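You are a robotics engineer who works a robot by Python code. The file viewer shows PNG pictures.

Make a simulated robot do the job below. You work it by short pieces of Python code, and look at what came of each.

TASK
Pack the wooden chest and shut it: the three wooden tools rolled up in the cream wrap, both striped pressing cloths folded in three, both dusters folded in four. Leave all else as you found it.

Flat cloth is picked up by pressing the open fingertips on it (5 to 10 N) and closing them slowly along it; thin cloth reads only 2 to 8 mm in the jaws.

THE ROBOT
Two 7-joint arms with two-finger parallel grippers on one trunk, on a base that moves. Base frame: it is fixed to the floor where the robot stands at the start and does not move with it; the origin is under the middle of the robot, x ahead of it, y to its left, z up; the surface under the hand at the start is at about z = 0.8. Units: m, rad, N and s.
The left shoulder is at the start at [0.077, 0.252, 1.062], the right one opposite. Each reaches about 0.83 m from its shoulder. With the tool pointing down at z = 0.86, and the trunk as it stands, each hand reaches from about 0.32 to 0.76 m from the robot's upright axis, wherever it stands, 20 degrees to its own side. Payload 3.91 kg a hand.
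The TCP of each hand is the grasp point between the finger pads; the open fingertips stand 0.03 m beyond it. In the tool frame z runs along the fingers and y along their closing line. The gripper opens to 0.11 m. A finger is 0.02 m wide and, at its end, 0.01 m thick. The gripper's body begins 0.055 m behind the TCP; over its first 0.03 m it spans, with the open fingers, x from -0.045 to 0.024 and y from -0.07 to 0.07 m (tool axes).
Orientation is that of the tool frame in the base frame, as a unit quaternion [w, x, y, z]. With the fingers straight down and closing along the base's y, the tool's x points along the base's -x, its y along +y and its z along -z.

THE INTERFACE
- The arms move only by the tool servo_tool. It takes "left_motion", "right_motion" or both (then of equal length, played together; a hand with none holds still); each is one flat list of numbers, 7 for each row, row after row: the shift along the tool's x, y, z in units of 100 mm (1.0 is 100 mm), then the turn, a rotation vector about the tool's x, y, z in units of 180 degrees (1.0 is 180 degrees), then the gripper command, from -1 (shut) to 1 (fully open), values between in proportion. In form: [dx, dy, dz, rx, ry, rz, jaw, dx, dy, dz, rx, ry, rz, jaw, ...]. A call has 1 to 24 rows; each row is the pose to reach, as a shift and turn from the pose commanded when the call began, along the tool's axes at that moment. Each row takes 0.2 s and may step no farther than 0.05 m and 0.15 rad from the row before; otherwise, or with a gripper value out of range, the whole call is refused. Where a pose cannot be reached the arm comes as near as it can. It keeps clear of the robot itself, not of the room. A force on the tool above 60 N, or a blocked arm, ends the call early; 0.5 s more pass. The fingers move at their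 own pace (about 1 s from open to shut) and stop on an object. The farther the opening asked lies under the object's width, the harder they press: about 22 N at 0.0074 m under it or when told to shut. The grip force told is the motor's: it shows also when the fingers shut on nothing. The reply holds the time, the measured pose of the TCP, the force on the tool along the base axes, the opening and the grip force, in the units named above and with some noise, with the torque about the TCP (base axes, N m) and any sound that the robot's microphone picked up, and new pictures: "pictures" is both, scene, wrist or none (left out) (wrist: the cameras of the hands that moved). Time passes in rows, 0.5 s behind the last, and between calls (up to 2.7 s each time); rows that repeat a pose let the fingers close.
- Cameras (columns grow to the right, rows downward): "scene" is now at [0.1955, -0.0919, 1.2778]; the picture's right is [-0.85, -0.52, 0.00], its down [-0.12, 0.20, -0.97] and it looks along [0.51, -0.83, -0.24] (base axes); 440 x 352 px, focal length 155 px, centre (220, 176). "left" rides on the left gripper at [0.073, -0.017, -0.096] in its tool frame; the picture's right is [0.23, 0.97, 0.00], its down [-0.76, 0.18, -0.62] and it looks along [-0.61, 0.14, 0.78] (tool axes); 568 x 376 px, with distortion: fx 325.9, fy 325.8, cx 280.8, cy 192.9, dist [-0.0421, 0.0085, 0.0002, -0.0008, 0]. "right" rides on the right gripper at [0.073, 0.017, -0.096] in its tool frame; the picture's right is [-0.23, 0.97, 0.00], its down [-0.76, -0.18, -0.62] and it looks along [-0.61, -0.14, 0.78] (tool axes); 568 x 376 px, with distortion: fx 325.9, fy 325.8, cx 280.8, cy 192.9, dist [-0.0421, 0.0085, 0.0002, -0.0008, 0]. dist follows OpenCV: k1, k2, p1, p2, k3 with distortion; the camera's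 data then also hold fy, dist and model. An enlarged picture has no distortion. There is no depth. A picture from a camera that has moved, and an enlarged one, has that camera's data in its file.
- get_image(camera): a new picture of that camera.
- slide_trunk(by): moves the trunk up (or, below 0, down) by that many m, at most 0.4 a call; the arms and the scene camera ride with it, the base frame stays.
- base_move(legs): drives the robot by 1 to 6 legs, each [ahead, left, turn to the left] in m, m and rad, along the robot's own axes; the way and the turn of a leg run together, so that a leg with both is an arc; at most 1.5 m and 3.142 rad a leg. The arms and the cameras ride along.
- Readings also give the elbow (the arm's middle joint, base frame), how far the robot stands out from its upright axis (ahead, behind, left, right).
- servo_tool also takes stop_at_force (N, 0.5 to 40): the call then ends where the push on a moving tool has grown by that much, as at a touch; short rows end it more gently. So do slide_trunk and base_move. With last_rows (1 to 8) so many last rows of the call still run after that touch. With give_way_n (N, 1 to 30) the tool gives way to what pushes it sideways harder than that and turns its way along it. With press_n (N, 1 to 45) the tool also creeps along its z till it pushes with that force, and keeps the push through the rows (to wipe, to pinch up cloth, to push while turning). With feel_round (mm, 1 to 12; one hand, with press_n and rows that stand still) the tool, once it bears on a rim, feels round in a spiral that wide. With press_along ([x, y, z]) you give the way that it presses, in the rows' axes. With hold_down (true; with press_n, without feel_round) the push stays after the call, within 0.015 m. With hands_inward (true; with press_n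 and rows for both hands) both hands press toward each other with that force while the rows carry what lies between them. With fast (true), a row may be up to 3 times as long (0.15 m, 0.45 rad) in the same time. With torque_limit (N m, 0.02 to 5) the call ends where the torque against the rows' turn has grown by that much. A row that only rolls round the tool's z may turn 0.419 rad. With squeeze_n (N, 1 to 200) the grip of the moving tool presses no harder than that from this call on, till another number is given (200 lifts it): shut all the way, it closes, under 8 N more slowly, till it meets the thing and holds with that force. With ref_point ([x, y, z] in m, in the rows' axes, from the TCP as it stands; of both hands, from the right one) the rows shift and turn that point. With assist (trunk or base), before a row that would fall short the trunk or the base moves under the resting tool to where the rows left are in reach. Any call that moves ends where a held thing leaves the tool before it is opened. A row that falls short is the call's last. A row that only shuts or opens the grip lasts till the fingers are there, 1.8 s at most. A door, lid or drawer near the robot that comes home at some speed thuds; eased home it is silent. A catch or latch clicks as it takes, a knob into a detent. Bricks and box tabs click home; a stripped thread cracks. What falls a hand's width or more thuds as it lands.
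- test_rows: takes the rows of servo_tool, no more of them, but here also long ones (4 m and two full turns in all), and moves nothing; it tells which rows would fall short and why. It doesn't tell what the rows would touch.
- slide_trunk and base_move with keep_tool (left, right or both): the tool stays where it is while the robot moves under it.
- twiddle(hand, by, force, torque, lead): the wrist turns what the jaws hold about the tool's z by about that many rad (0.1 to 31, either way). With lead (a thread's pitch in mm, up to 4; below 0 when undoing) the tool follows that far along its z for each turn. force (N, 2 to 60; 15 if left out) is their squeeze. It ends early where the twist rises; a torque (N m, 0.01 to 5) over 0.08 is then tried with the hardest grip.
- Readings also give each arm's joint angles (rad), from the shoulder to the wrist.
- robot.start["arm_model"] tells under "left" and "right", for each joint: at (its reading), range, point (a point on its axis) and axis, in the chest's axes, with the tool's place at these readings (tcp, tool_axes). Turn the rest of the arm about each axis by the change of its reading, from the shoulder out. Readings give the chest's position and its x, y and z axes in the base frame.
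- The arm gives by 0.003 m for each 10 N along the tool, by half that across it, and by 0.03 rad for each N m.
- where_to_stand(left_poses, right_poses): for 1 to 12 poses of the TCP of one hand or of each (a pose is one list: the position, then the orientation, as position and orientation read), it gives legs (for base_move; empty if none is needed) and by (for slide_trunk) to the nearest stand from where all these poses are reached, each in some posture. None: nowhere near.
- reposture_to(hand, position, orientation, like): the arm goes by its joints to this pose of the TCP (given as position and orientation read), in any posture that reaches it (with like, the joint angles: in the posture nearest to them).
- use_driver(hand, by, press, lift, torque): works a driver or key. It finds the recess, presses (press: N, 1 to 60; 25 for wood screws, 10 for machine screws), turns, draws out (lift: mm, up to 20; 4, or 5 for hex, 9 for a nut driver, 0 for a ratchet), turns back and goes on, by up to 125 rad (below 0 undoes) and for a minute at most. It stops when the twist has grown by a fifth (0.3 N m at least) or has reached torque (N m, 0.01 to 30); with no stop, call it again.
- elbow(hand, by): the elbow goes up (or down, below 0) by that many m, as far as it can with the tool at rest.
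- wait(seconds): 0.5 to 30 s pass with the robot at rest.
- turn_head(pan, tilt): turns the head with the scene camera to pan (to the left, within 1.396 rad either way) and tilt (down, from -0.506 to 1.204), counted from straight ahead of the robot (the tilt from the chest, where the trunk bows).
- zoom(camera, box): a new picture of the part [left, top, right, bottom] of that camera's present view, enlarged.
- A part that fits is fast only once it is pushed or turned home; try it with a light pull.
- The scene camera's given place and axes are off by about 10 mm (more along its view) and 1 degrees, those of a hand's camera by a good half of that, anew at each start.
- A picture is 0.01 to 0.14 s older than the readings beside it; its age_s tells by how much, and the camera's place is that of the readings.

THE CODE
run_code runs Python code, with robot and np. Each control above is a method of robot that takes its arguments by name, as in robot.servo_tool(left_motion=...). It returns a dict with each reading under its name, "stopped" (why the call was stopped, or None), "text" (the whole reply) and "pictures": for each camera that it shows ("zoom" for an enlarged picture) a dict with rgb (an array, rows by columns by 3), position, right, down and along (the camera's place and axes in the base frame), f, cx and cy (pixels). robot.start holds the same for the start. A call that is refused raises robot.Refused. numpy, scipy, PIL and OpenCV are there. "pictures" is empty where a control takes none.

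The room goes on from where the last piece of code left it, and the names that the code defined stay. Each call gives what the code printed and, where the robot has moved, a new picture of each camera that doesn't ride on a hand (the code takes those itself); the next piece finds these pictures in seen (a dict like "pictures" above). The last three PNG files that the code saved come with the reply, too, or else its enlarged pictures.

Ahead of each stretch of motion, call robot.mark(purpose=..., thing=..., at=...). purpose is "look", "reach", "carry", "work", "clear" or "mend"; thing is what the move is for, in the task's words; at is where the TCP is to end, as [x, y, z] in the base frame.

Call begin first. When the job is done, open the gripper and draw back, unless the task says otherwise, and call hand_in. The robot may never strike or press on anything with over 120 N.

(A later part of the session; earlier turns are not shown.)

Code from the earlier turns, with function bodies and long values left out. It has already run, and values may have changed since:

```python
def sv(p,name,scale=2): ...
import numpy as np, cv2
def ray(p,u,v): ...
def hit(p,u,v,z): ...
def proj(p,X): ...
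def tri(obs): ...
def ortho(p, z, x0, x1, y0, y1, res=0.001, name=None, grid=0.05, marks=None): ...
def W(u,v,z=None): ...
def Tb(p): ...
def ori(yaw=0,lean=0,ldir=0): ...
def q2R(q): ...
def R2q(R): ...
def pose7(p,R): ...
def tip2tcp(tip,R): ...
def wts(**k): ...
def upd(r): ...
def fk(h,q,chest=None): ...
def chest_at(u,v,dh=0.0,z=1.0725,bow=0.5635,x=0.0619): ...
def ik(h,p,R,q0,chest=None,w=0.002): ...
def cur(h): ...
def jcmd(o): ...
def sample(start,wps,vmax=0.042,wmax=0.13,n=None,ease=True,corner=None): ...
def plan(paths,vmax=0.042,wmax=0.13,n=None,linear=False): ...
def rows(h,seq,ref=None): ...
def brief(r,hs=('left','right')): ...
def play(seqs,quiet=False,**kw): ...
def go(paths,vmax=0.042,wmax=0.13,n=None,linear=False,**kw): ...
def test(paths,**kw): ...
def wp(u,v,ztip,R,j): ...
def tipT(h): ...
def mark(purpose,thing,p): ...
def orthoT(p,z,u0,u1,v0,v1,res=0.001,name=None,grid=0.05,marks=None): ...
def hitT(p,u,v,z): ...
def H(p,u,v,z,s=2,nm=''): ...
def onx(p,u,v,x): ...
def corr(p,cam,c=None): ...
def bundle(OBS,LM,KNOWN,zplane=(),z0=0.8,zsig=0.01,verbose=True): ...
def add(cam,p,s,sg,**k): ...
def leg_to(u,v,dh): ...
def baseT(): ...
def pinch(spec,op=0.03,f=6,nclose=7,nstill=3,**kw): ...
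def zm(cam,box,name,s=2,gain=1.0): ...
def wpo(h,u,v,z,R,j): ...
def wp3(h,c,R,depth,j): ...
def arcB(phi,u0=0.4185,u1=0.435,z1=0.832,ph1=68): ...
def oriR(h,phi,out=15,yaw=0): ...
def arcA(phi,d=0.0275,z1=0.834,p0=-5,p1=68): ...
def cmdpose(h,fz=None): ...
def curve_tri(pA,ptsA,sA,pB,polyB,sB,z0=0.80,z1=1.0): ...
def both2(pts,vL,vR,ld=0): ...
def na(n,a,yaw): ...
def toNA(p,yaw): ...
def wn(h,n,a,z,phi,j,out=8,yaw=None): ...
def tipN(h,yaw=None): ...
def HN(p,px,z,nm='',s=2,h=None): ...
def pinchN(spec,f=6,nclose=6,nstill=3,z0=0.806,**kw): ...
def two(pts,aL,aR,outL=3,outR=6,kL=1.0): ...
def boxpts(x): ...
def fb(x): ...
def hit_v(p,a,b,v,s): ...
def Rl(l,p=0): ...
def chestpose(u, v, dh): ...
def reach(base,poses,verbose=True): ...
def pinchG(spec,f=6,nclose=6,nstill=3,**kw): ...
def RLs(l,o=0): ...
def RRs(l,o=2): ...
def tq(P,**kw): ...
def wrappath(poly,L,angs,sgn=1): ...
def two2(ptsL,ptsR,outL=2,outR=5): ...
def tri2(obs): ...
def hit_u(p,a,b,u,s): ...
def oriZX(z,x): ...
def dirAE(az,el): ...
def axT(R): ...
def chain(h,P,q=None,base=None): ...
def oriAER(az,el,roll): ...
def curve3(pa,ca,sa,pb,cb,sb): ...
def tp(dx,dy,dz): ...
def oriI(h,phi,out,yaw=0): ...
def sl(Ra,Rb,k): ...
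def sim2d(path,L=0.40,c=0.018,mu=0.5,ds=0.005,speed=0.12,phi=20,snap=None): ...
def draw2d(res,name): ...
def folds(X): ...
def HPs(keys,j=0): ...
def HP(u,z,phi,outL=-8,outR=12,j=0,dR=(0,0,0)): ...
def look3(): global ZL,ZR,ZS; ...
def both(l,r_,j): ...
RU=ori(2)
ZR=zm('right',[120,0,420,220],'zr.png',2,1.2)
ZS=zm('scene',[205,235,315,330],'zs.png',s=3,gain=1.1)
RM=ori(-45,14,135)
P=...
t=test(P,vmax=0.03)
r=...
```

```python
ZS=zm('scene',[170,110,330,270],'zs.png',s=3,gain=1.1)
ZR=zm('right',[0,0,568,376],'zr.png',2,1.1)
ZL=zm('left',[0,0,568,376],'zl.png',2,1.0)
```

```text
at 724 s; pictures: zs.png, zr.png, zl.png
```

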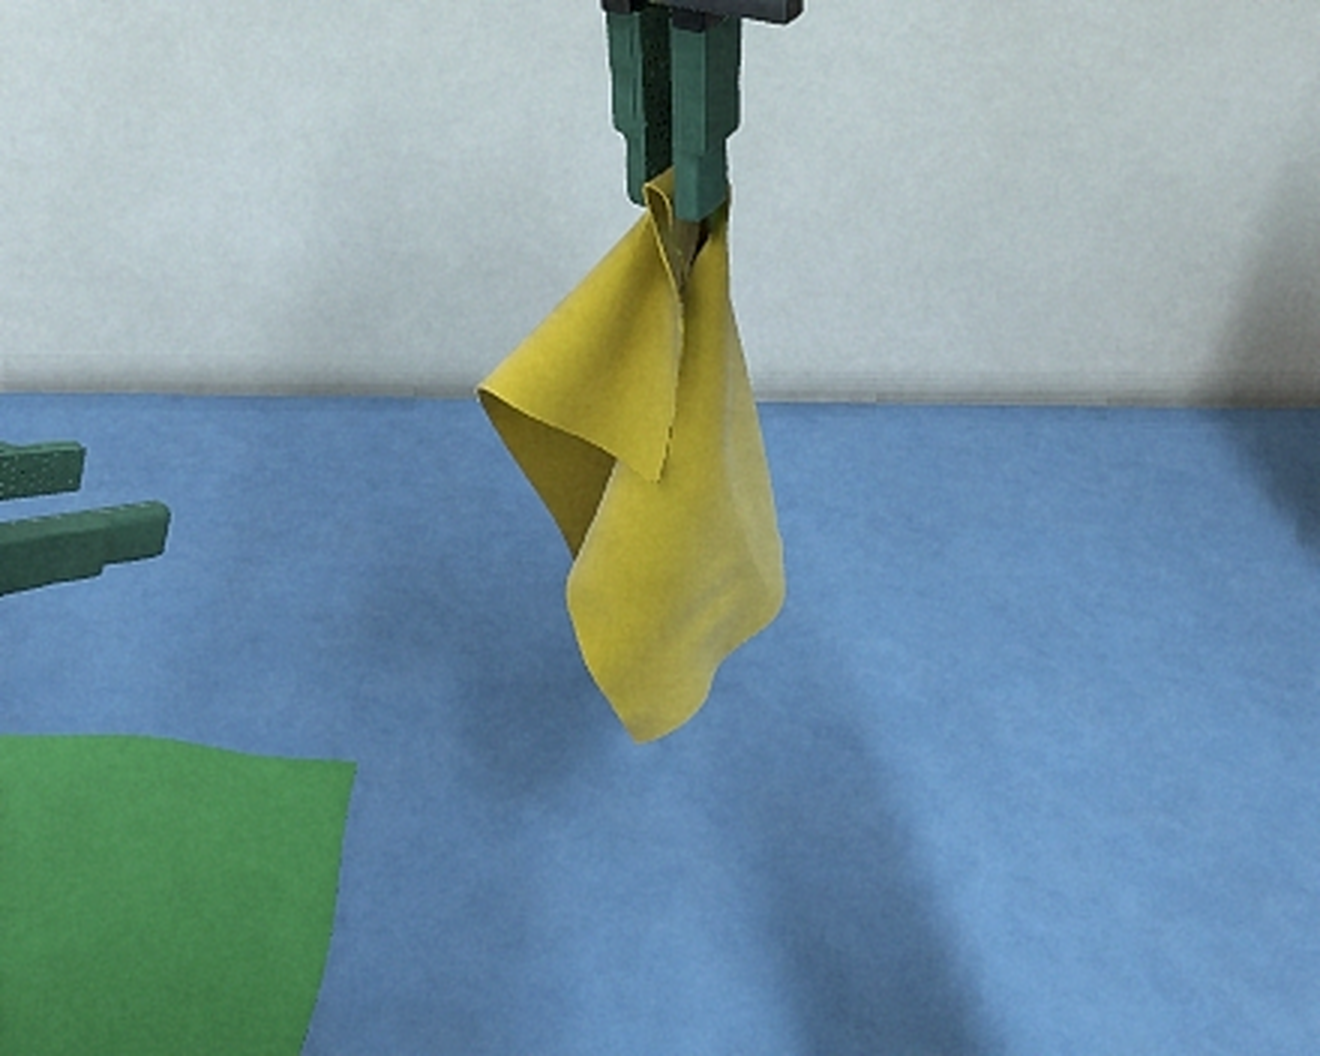

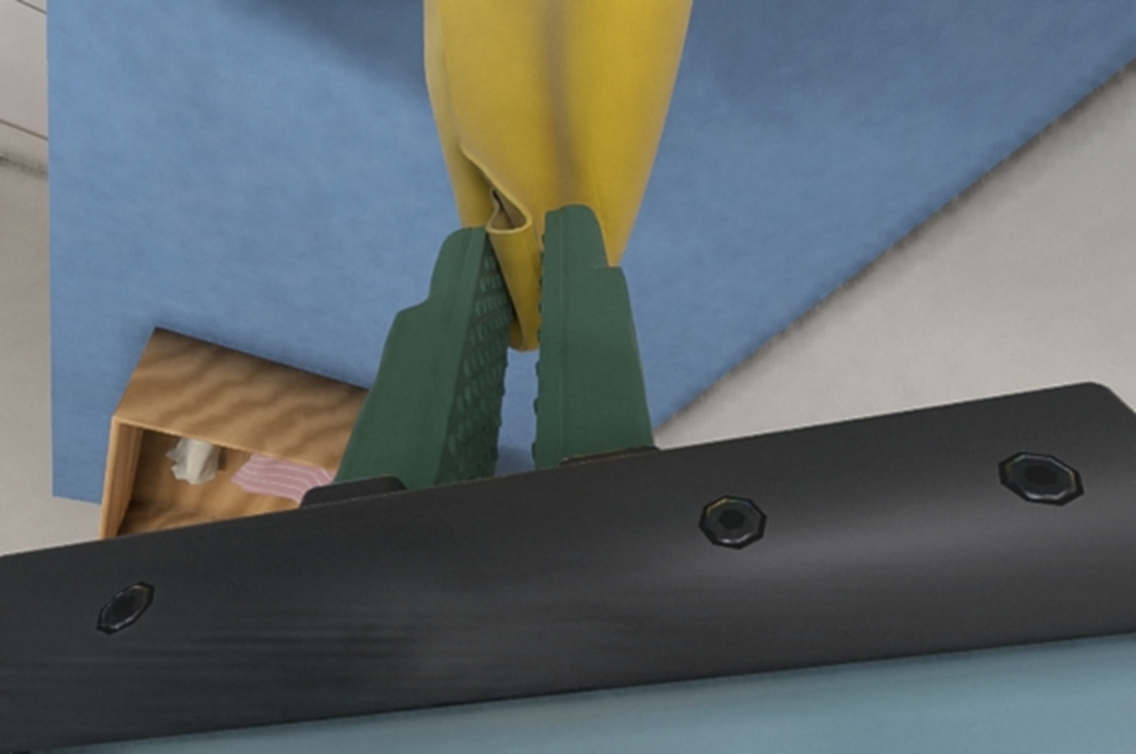

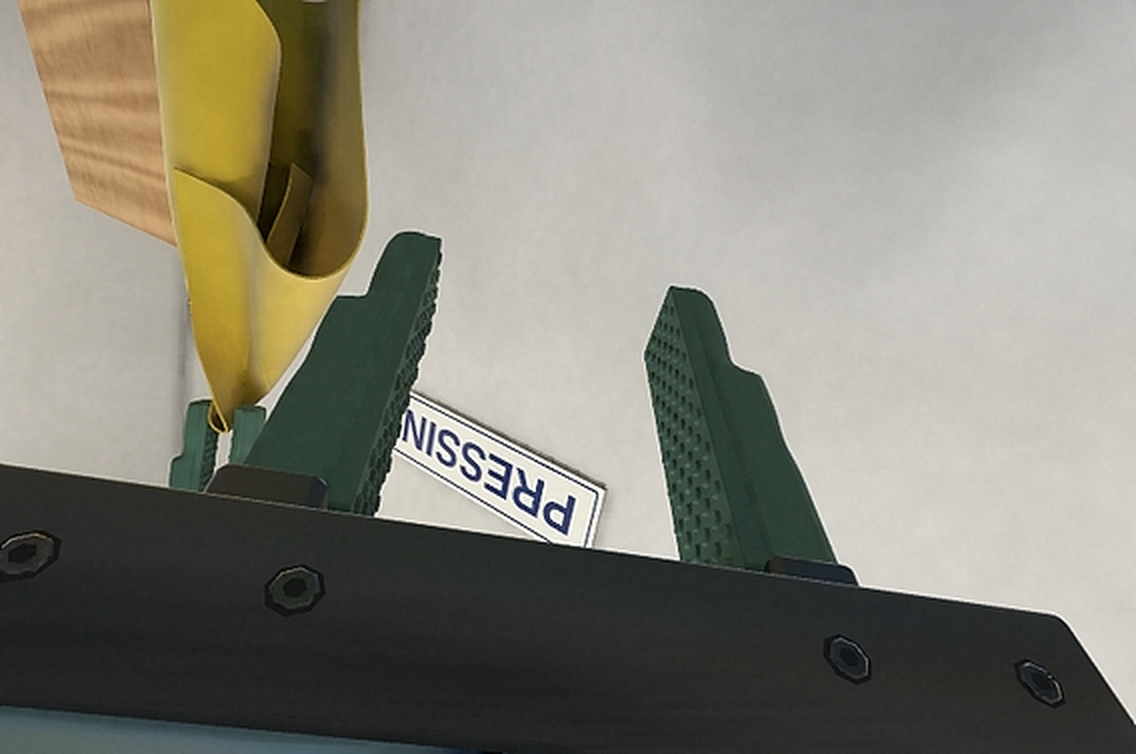

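```python
RM2=oriI('right',0,80,-22); print(axT(RM2))
P={'right':[wp(0.505,0.24,1.22,sl(RM,RM2,0.5),0),wp(0.51,0.23,1.19,RM2,0)]}
t=test(P,wmax=0.13); chain('right',P['right'])
if 'every row' in t['text']:
    mark('work','yellow duster',P['right'][-1][0])
    r=go(P,wmax=0.13)
```

```text
[[ 0.07  0.16  0.98]
 [ 0.93 -0.37  0.  ]
 [ 0.37  0.91 -0.17]]
N 15 every row is in reach
right [ 2.27  0.51 -1.39  1.28  2.07 -1.42  2.17] 0.0 elb [ 0.27 -0.08  1.28] wr [0.48 0.11 1.4 ]
right [ 1.86  0.9  -1.28  1.77  2.24 -0.5   2.45] 0.0 elb [ 0.21 -0.18  1.16] wr [0.43 0.03 1.23]
t=727.8 
 right T[0.4996 0.2023 1.1944] z^[ 0.37  0.91 -0.17] open 0.0104 grip 20.9 F[-0.1 -0.6  0.8] q[ 1.79  0.88 -1.19  1.77  2.17 -0.54  2.49] elbowT[ 0.21 -0.18  1.15]
  > right joints allow a turn about the tool's z of: [1.047, -5.585]
 rows 15 err 0.0011
at 728 s; pictures: scene
```

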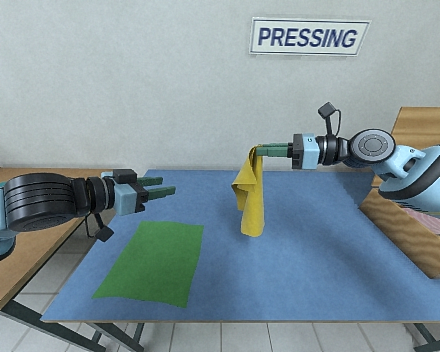

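```python
ZS=zm('scene',[170,110,330,270],'zs.png',s=3,gain=1.1)
ZR=zm('right',[0,0,568,376],'zr.png',2,1.1)
ZL=zm('left',[0,0,568,376],'zl.png',2,1.0)
```

```text
at 733 s; pictures: zs.png, zr.png, zl.png
```

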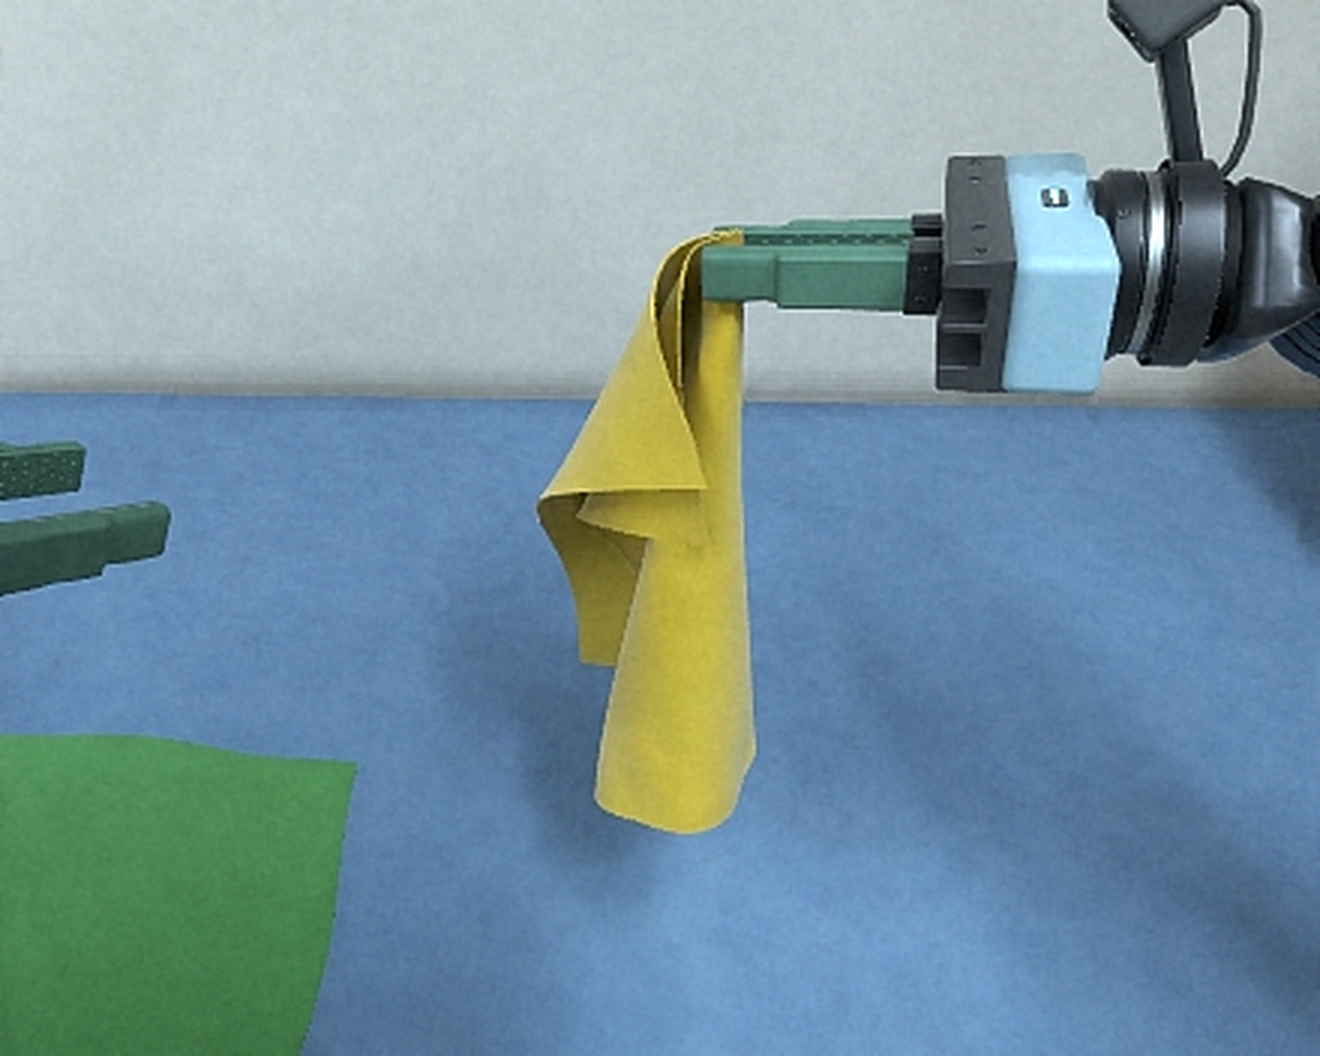

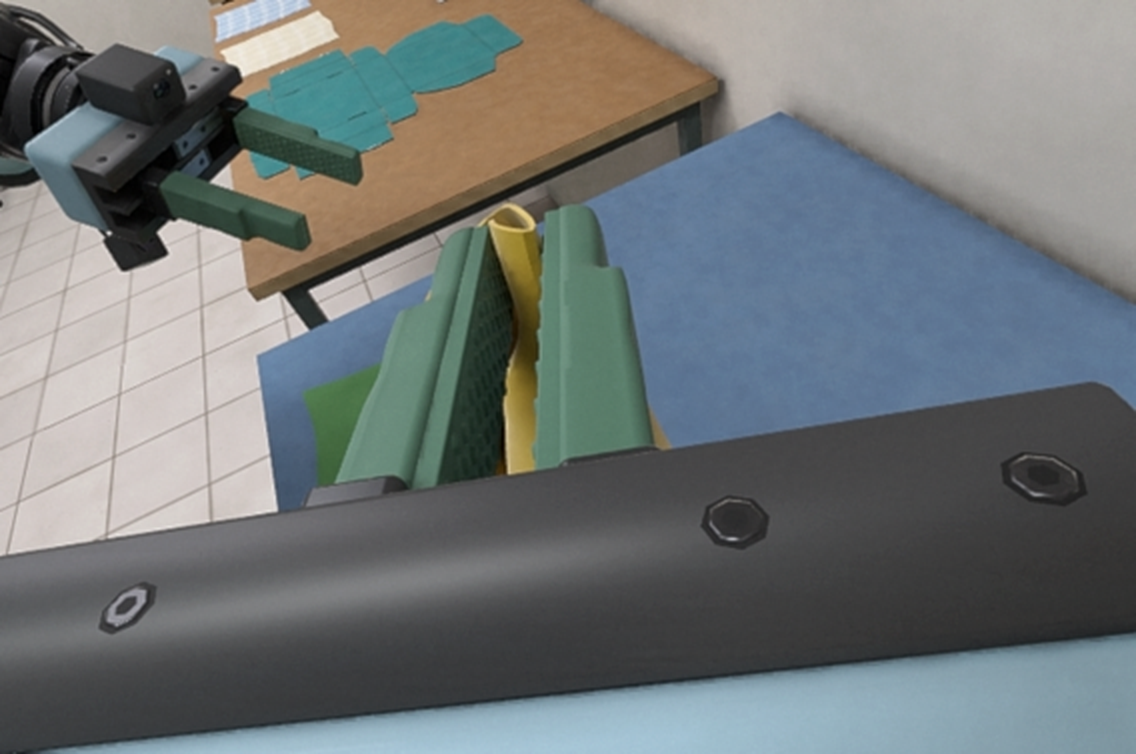

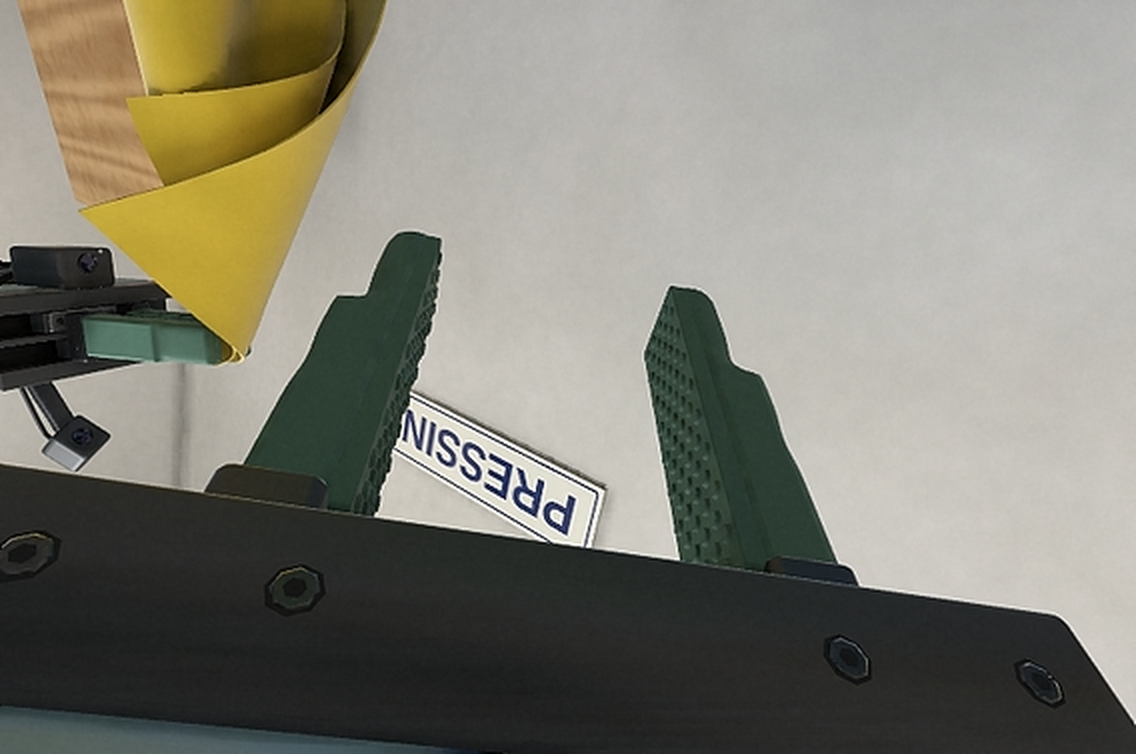

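```python
print('outer c',*tri2([(ZS,706,489,3),(ZL,80,209,2)]))
print('inner c',*tri2([(ZS,710,548,3),(ZL,128,98,2)]))
ZS2=zm('scene',[232,135,278,205],'zs.png',s=3,gain=1.15)
ZL2=zm('left',[20,30,200,200],'zl.png',2,1.0)
ZR2=zm('right',[200,80,320,170],'zr.png',2,1.1)
```

```text
outer c [0.4362 0.2402 1.1222] [0.0023, 0.0023]
inner c [0.4574 0.2277 1.075 ] [0.0025, 0.0025]
at 733 s; pictures: zs.png, zl.png, zr.png
```

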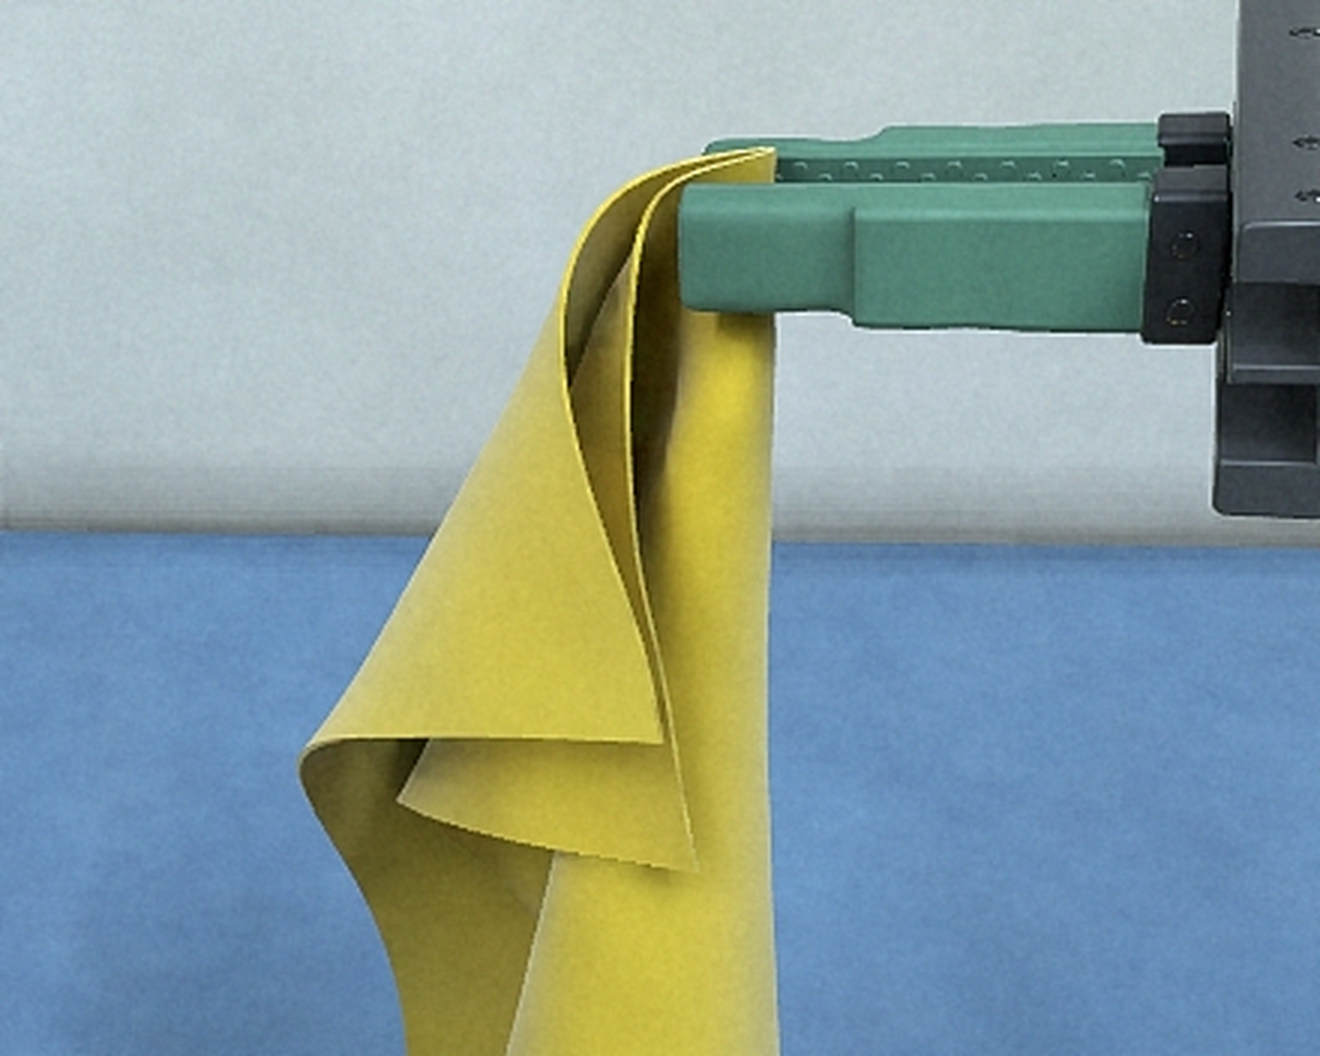

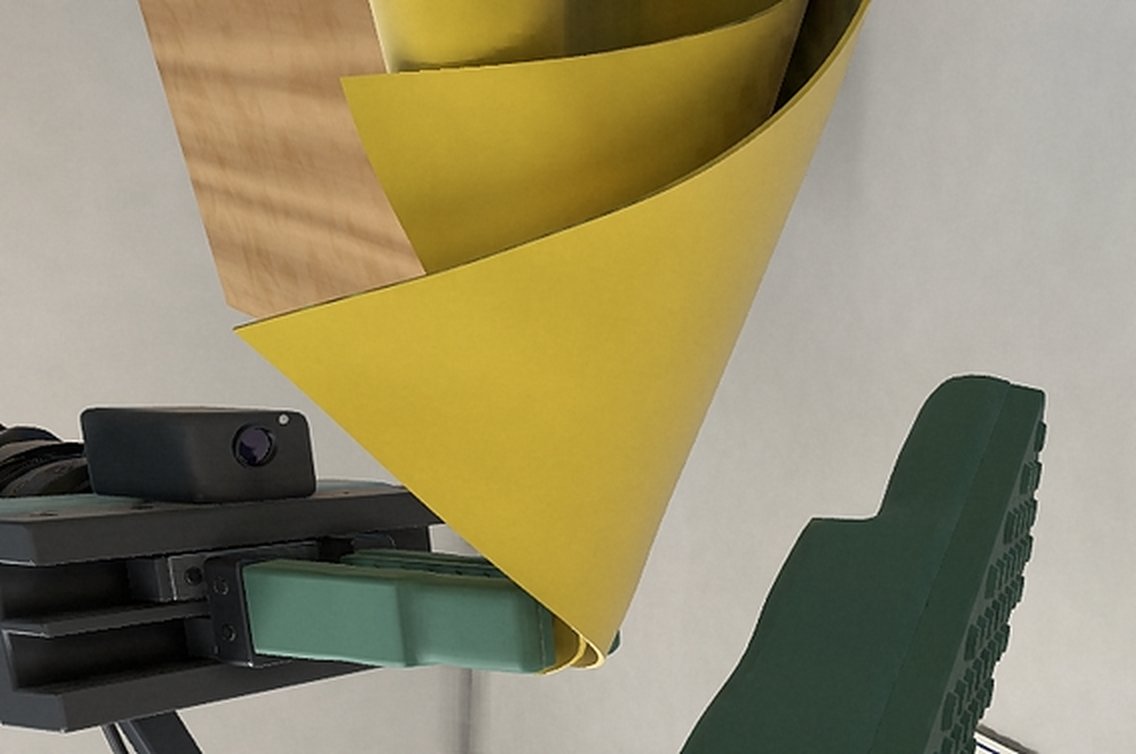

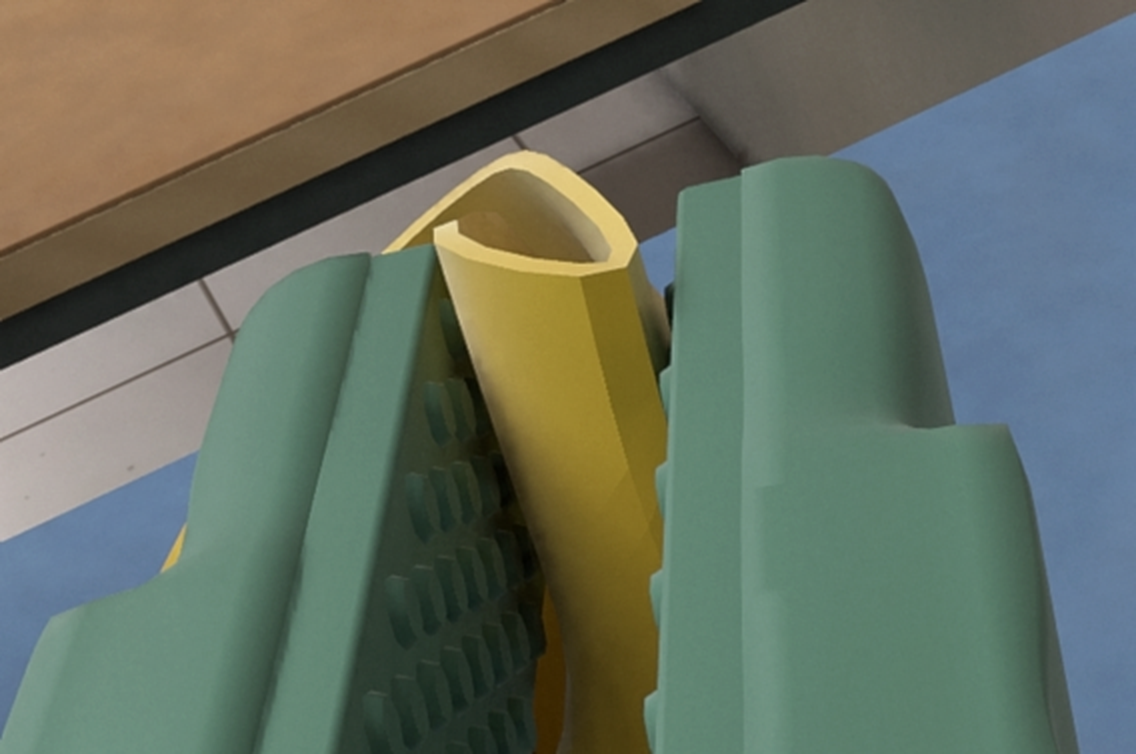

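```python
RM3=oriI('right',0,42,5); print(axT(RM3))
P={'right':[wp(0.53,0.25,1.21,RM3,0)]}
t=test(P,wmax=0.13); chain('right',P['right'])
if 'every row' in t['text']:
    mark('work','yellow duster',P['right'][-1][0])
    r=go(P,wmax=0.12)
```

```text
[[-0.06  0.74  0.67]
 [ 1.    0.09 -0.  ]
 [-0.06  0.67 -0.74]]
N 7 every row is in reach
right [ 2.19  0.38 -1.34  0.96  2.19 -1.54  2.2 ] 0.0 elb [ 0.29 -0.03  1.26] wr [0.54 0.1  1.37]
t=734.8 
 right T[0.5309 0.23   1.2331] z^[-0.06  0.67 -0.74] open 0.0106 grip 20.8 F[ 0.2 -0.3  0.8] q[ 2.18  0.38 -1.31  0.96  2.17 -1.55  2.22] elbowT[ 0.29 -0.04  1.26]
  > right joints allow a turn about the tool's z of: [0.873, -5.236]
 rows 7 err 0.0012
at 735 s; pictures: scene
```

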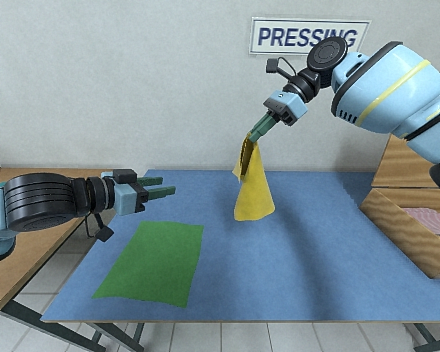

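```python
ZS=zm('scene',[205,125,285,225],'zs.png',s=3,gain=1.15)
ZR=zm('right',[150,0,400,200],'zr.png',2,1.1)
ZL=zm('left',[0,0,280,240],'zl.png',2,1.0)
```

```text
at 737 s; pictures: zs.png, zr.png, zl.png
```

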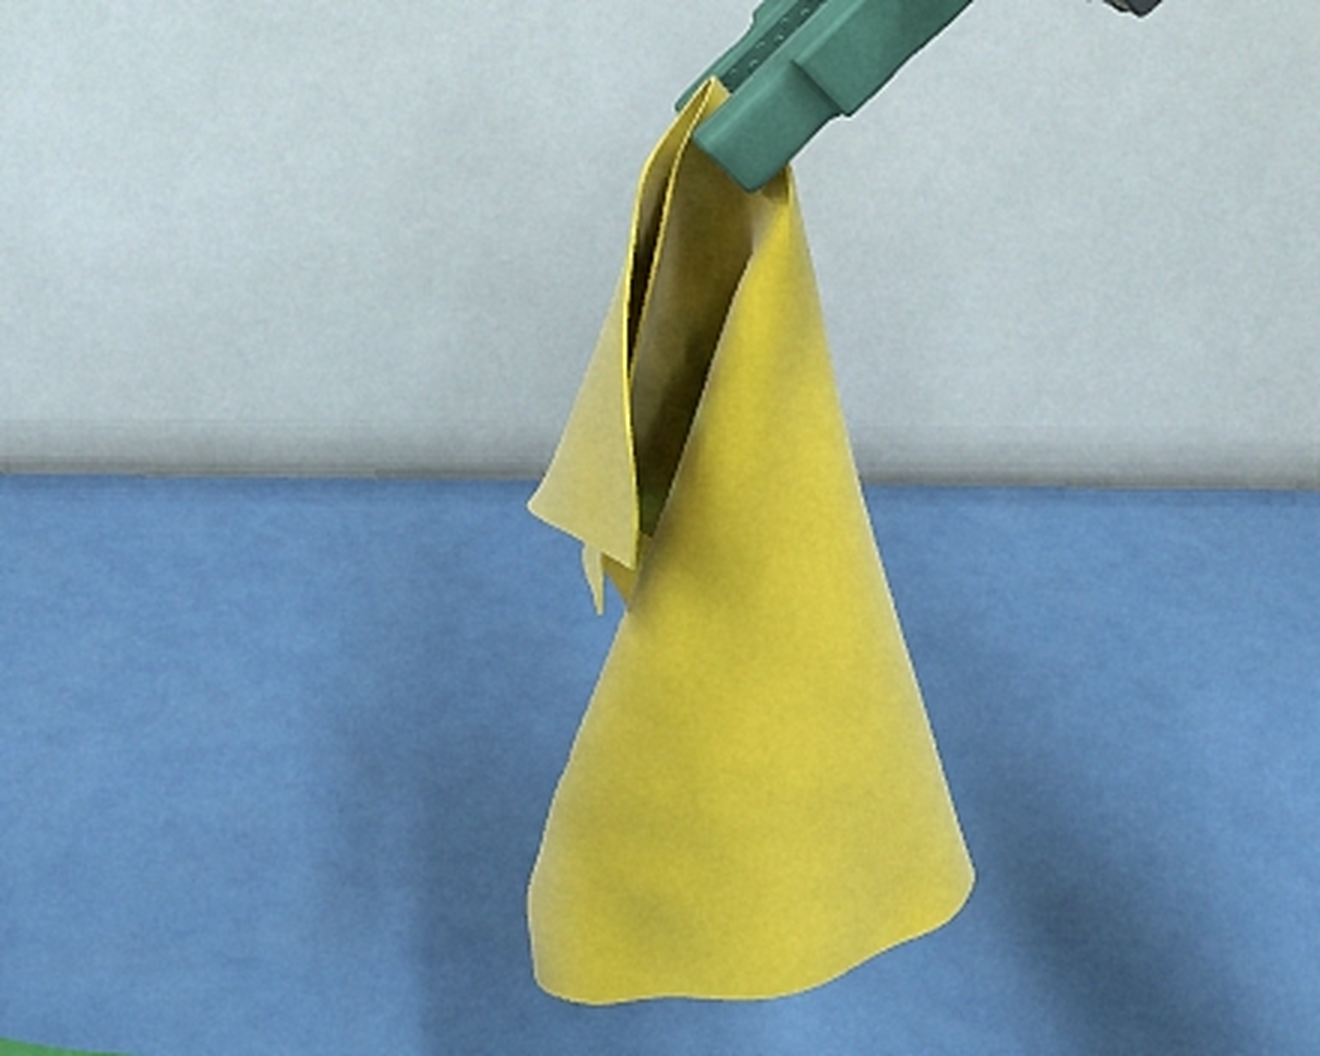

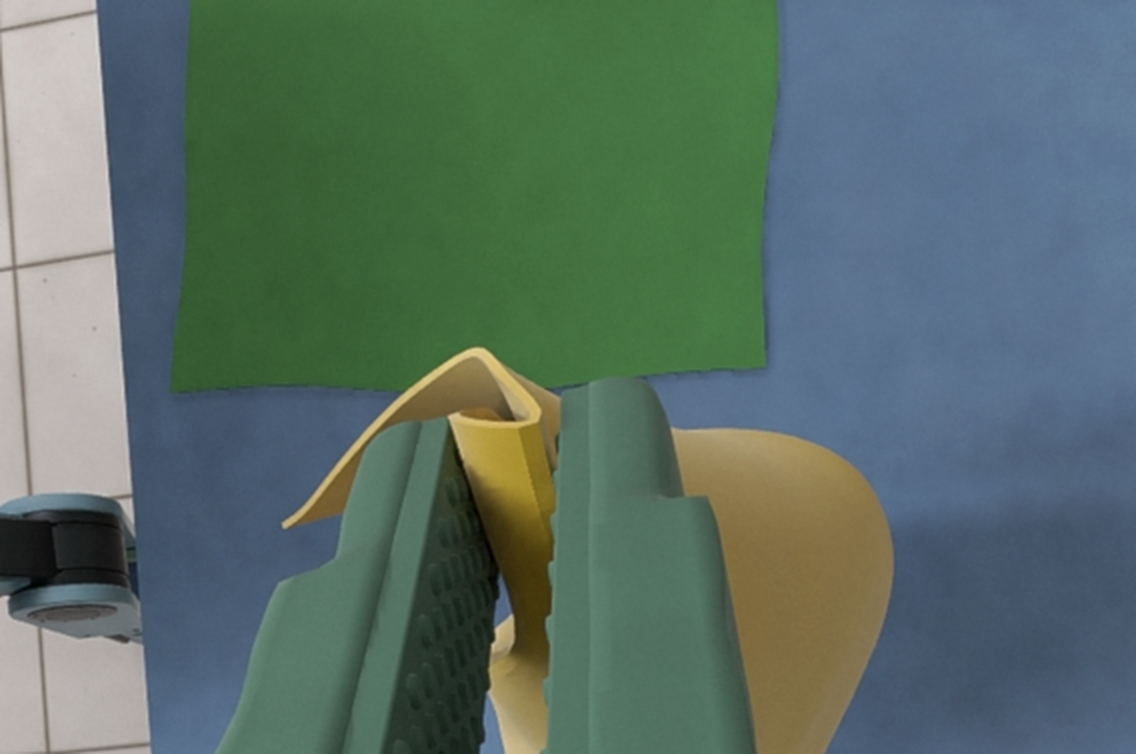

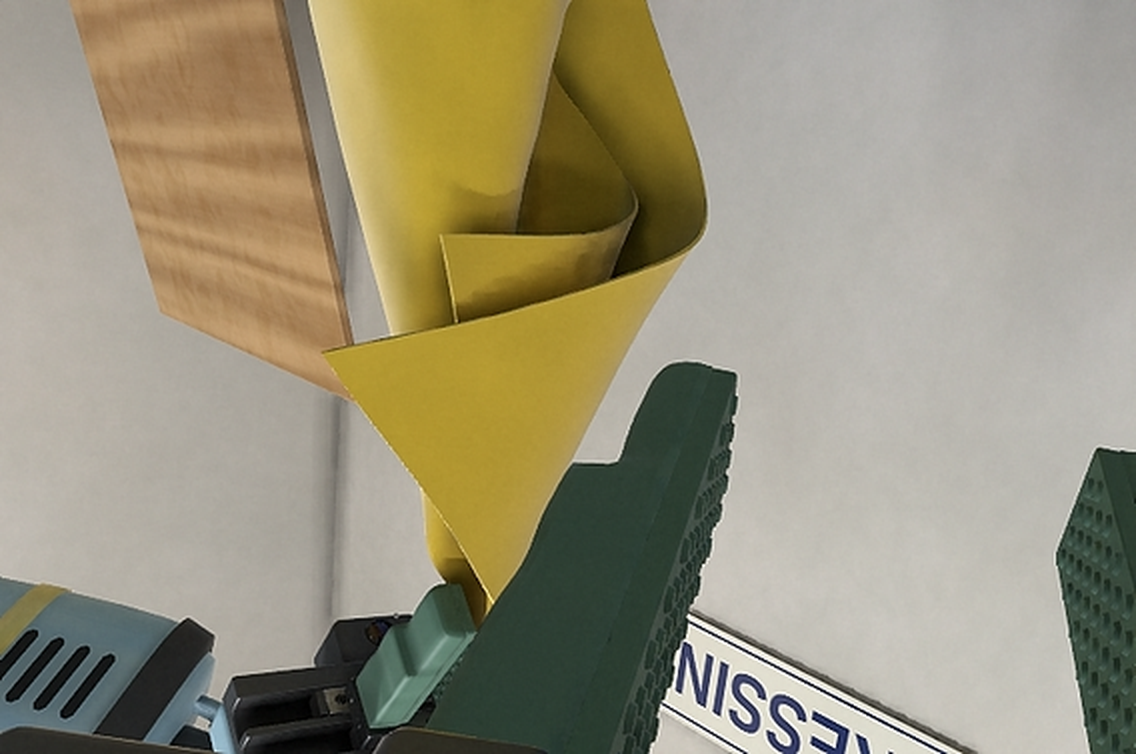

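```python
print('outer c',*tri2([(ZS,635,568,3),(ZL,323,352,2)]),*tri2([(ZS,635,568,3),(ZR,285,527,2)]))
print('inner c',*tri2([(ZS,601,613,3),(ZL,441,235,2)]))
print('apex',*tri2([(ZS,713,78,3),(ZR,535,422,2)]))
print('outer edge'); curve3(ZS,[(680,118),(645,170),(630,240),(625,320),(628,400),(636,480)],3,ZR,[(510,380),(478,348),(430,380),(380,420),(330,480),(285,527)],2)
print('outer edge L'); curve3(ZS,[(630,240),(625,320),(628,400),(636,480)],3,ZL,[(495,605),(460,545),(420,485),(370,420),(323,352)],2)
print(tipT('right'))
```

```text
outer c [0.46   0.2727 1.1203] [0.0024, 0.0024] [0.4642 0.2735 1.1202] [0.0004, 0.0004]
inner c [0.4875 0.2756 1.0852] [0.0027, 0.0027]
apex [0.5324 0.2562 1.221 ] [0.0004, 0.0004]
outer edge
   (array([0.5279, 0.2643, 1.2123]), [0.0, 0.0])
   (array([0.5228, 0.2723, 1.2006]), [0.0001, 0.0001])
   (array([0.5141, 0.2756, 1.1856]), [0.0, 0.0])
   (array([0.5016, 0.2766, 1.1696]), [0.0, 0.0])
   (array([0.4894, 0.2756, 1.1536]), [0.0, 0.0])
   (array([0.4764, 0.2734, 1.1382]), [0.0, 0.0])
outer edge L
   (array([0.5084, 0.2765, 1.1881]), [0.0001, 0.0001])
   (array([0.4975, 0.2772, 1.1717]), [0.0001, 0.0001])
   (array([0.4862, 0.2761, 1.1555]), [0.0001, 0.0001])
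   (array([0.4741, 0.2738, 1.1397]), [0.0, 0.0])
[0.52922826 0.25003005 1.21079704]
at 737 s; pictures: none, as the robot has not moved
```

```python
E=np.array([0.511,0.2715,1.186]); dd=np.array(dirAE(-16,-26)); ee=np.array([-0.42,0.10,-0.90])
RLg=oriZX(dd,ee); print(axT(RLg))
P={'left':[wp(0.46,0.35,1.19,sl(cur('left')[1],RLg,0.6),0.035),wp(*(E-0.02*dd),RLg,0.028)]}
t=test(P); chain('left',P['left'])
if 'every row' in t['text']:
    mark('reach','yellow duster',wp(*(E+0.02*dd),RLg,0)[0])
    r=go(P,vmax=0.03,wmax=0.11)
    ZS=zm('scene',[205,115,285,205],'zs.png',s=2,gain=1.15)
    ZL=zm('left',[170,40,400,260],'zl.png',2)
    ZR=zm('right',[100,0,400,220],'zr.png',2,1.1)
```

```text
[[-0.43  0.1  -0.9 ]
 [ 0.27  0.96 -0.02]
 [ 0.86 -0.25 -0.44]]
N 6 every row is in reach
left [ 1.98  0.62 -1.24  2.21  0.76 -1.33  1.16] 0.0 elb [0.27 0.73 1.19] wr [0.28 0.44 1.28]
left [ 2.05  0.28 -1.31  1.92  0.66 -1.52  1.3 ] 0.0 elb [0.3  0.63 1.22] wr [0.3  0.33 1.29]
t=739.5 
 left T[0.4678 0.2838 1.2083] z^[ 0.87 -0.24 -0.44] open 0.0281 grip 0.1 F[ 0.9  1.  -1.3] q[ 2.02  0.27 -1.29  1.92  0.65 -1.54  1.28] elbowT[0.31 0.63 1.21]
  > left joints allow a turn about the tool's z of: [4.887, -2.618]
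 rows 9 err 0.0004
at 741 s; pictures: scene, zs.png, zl.png, zr.png
```

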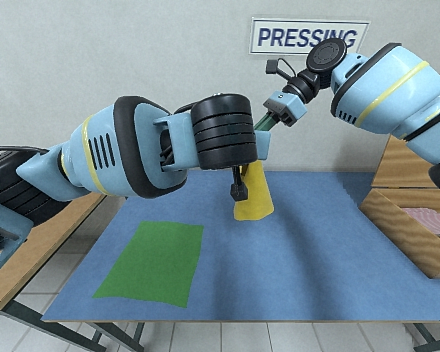

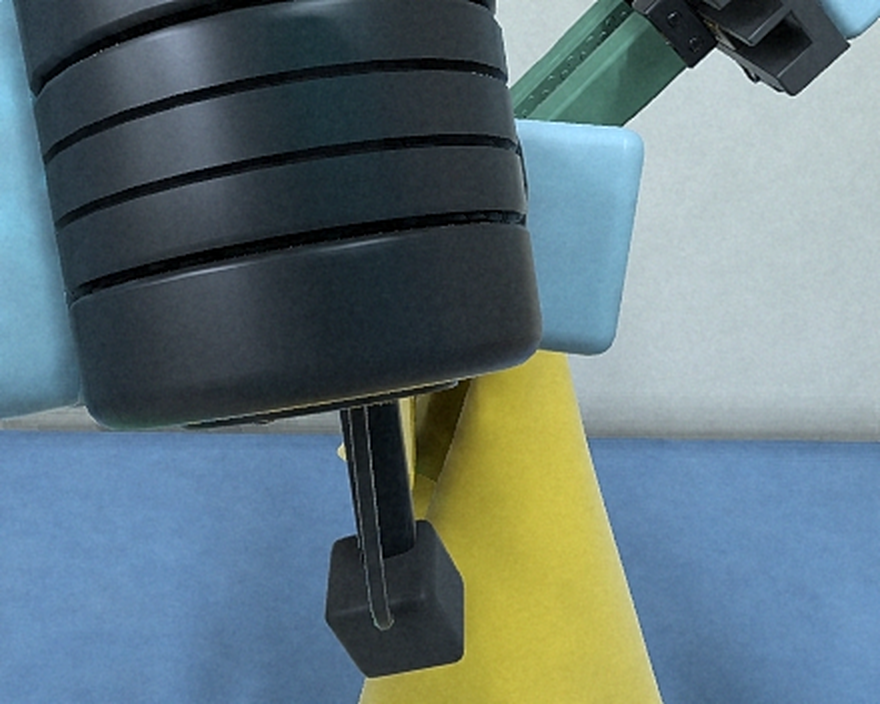

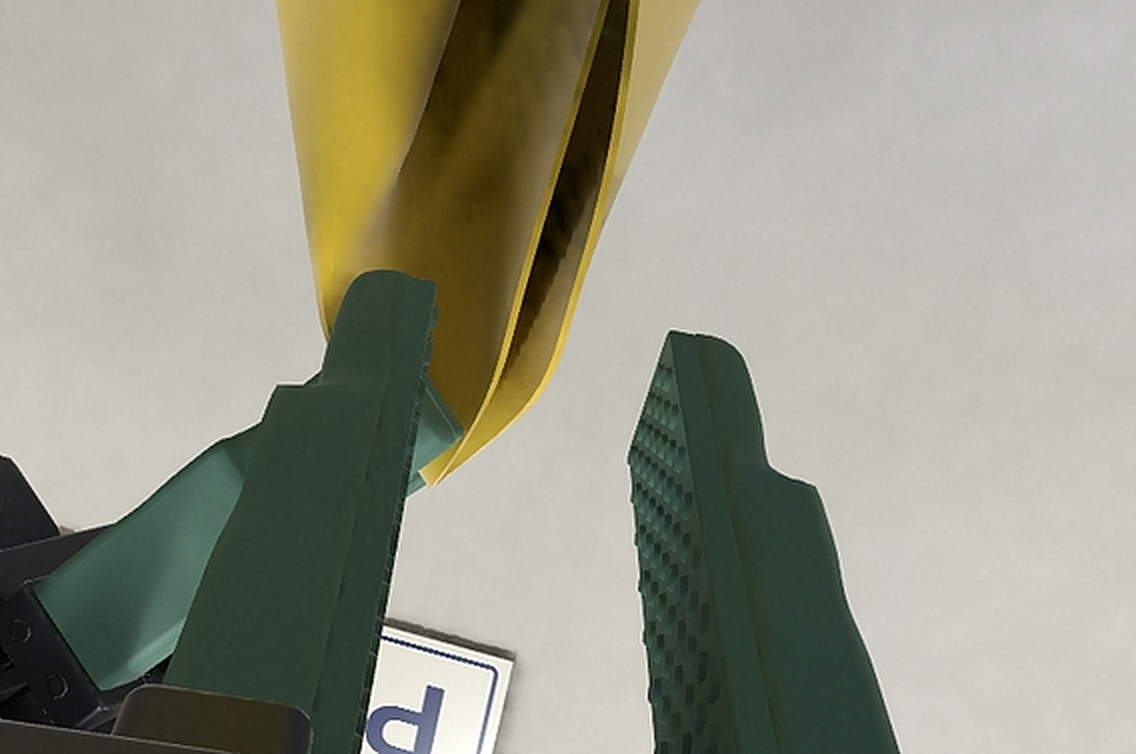

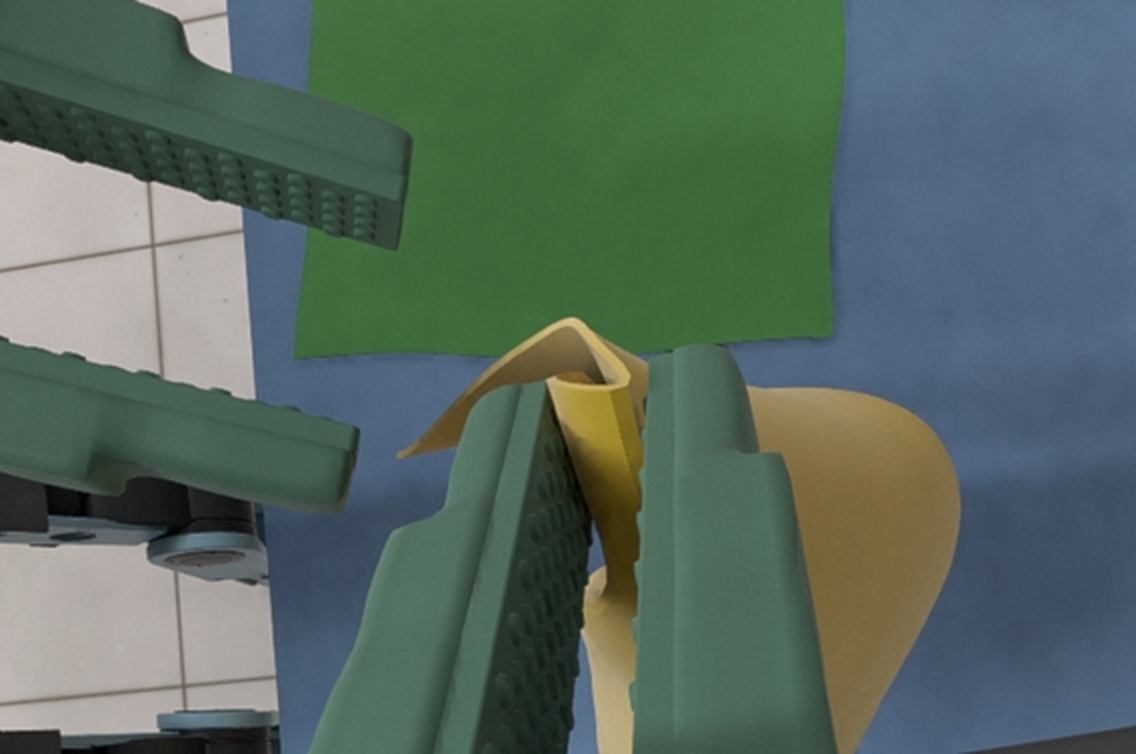

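```python
ZSo=corr(robot.zoom(camera='scene',box=[205,125,285,225])['pictures']['zoom'],'scene')
A=axT(cur('left')[1]); t=tipT('left')
def rel(x): return (A@(np.array(x)-t)).round(4)
for nm,o in [('outer pad low',[(ZL,672,331,2),(ZR,397,249,2)]),('outer pad up',[(ZL,629,455,2),(ZR,402,198,2)]),('inner pad up',[(ZL,420,405,2),(ZR,360,428,2)]),('apex',[(ZL,435,484,2),(ZR,627,385,2)]),('apexS',[(ZL,435,484,2),(ZSo,713,78,3)]),('M tip',[(ZL,462,437,2),(ZR,543,383,2)]),('M tipS',[(ZL,462,437,2),(ZSo,693,139,3)]),('M tip lowS',[(ZL,430,375,2),(ZSo,748,190,3)])]:
    x,e=tri2(o); print(nm,x,e,rel(x))
def curveR(pa,ca,sa,pb,cb,sb):
    cb=np.array(cb,float); T=np.linspace(0,len(cb)-1,200); cbi=np.c_[np.interp(T,range(len(cb)),cb[:,0]),np.interp(T,range(len(cb)),cb[:,1])]
    for a in ca:
        res=[tri2([(pa,*a,sa),(pb,*b,sb)]) for b in cbi]; i=int(np.argmin([x[1][0] for x in res])); print('  ',res[i],rel(res[i][0]))
outL=[(435,484),(500,432),(540,392),(565,335),(590,250),(615,150),(632,0)]; inL=[(440,480),(475,430),(497,385),(520,305),(550,200),(578,100),(603,0)]
print('outer L/R'); curveR(ZL,outL[1:],2,ZR,[(627,385),(600,345),(572,319),(530,342),(490,372),(445,415),(398,457)],2)
print('outer L/S'); curveR(ZL,outL[1:],2,ZSo,[(713,78),(680,118),(645,170),(630,240),(625,320),(628,400),(636,480),(635,568)],3)
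print('inner L/S'); curveR(ZL,inL[1:],2,ZSo,[(713,80),(690,135),(668,200),(650,290),(630,380),(601,613)],3)
```

```text
outer pad low [0.4933 0.2928 1.1861] [0.0001, 0.0001] [ 0.0099  0.0155 -0.0003]
outer pad up [0.5013 0.2908 1.2038] [0.0002, 0.0002] [-0.0096  0.0155 -0.0007]
inner pad up [0.4927 0.2617 1.2026] [0.001, 0.001] [-0.0078 -0.0146 -0.0006]
apex [0.5328 0.2566 1.2203] [0.0005, 0.0005] [-0.0415 -0.0093  0.0277]
apexS [0.5359 0.2561 1.221 ] [0.0003, 0.0003] [-0.0435 -0.009   0.0302]
M tip [0.5203 0.2621 1.2094] [0.0008, 0.0008] [-0.0257 -0.0071  0.0203]
M tipS [0.523  0.2618 1.21  ] [0.0005, 0.0005] [-0.0275 -0.0067  0.0224]
M tip lowS [0.5163 0.2521 1.2005] [0.0047, 0.0047] [-0.017  -0.0177  0.0231]
outer L/R
   (array([0.526 , 0.2676, 1.2081]), [0.0, 0.0]) [-0.0265 -0.0004  0.0245]
   (array([0.5226, 0.2729, 1.2   ]), [0.0003, 0.0003]) [-0.0172  0.0039  0.0238]
   (array([0.5215, 0.2753, 1.1905]), [0.0, 0.0]) [-0.0079  0.006   0.0265]
   (array([0.5222, 0.2761, 1.1773]), [0.0, 0.0]) [0.0038 0.0071 0.0327]
   (array([0.5221, 0.2765, 1.1623]), [0.0, 0.0]) [0.0173 0.0076 0.0391]
   (array([0.4891, 0.2795, 1.1498]), [0.0001, 0.0001]) [0.0431 0.002  0.0152]
outer L/S
   (array([0.5258, 0.2677, 1.2081]), [0.0, 0.0]) [-0.0264 -0.0003  0.0243]
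   (array([0.505 , 0.2761, 1.1985]), [0.0, 0.0]) [-0.0079  0.0024  0.0084]
   (array([0.5081, 0.2768, 1.1901]), [0.0005, 0.0005]) [-0.0016  0.004   0.0146]
   (array([0.5389, 0.2727, 1.1765]), [0.0009, 0.0009]) [-0.0031  0.0082  0.0484]
   (array([0.5895, 0.2657, 1.1534]), [0.0011, 0.0011]) [-0.0047  0.0149  0.1043]
   (array([0.9821, 0.2012, 1.024 ]), [0.0, 0.0]) [-0.0635  0.0563  0.5182]
inner L/S
   (array([0.4999, 0.2692, 1.2052]), [0.0, 0.0]) [-0.0125 -0.0056  0.0027]
   (array([0.4312, 0.2847, 1.1922]), [0.0002, 0.0002]) [ 0.0303 -0.0084 -0.0551]
   (array([0.4439, 0.2827, 1.1864]), [0.0002, 0.0002]) [ 0.0299 -0.007  -0.041 ]
   (array([0.4693, 0.2784, 1.1755]), [0.0002, 0.0002]) [ 0.0283 -0.0044 -0.0131]
   (array([0.487 , 0.2759, 1.1623]), [0.0001, 0.0001]) [ 0.0324 -0.0021  0.0087]
   (array([0.8923, 0.2021, 1.0493]), [0.0, 0.0]) [-0.0476  0.0336  0.4288]
at 741 s; pictures: 1001_zoom.png
```

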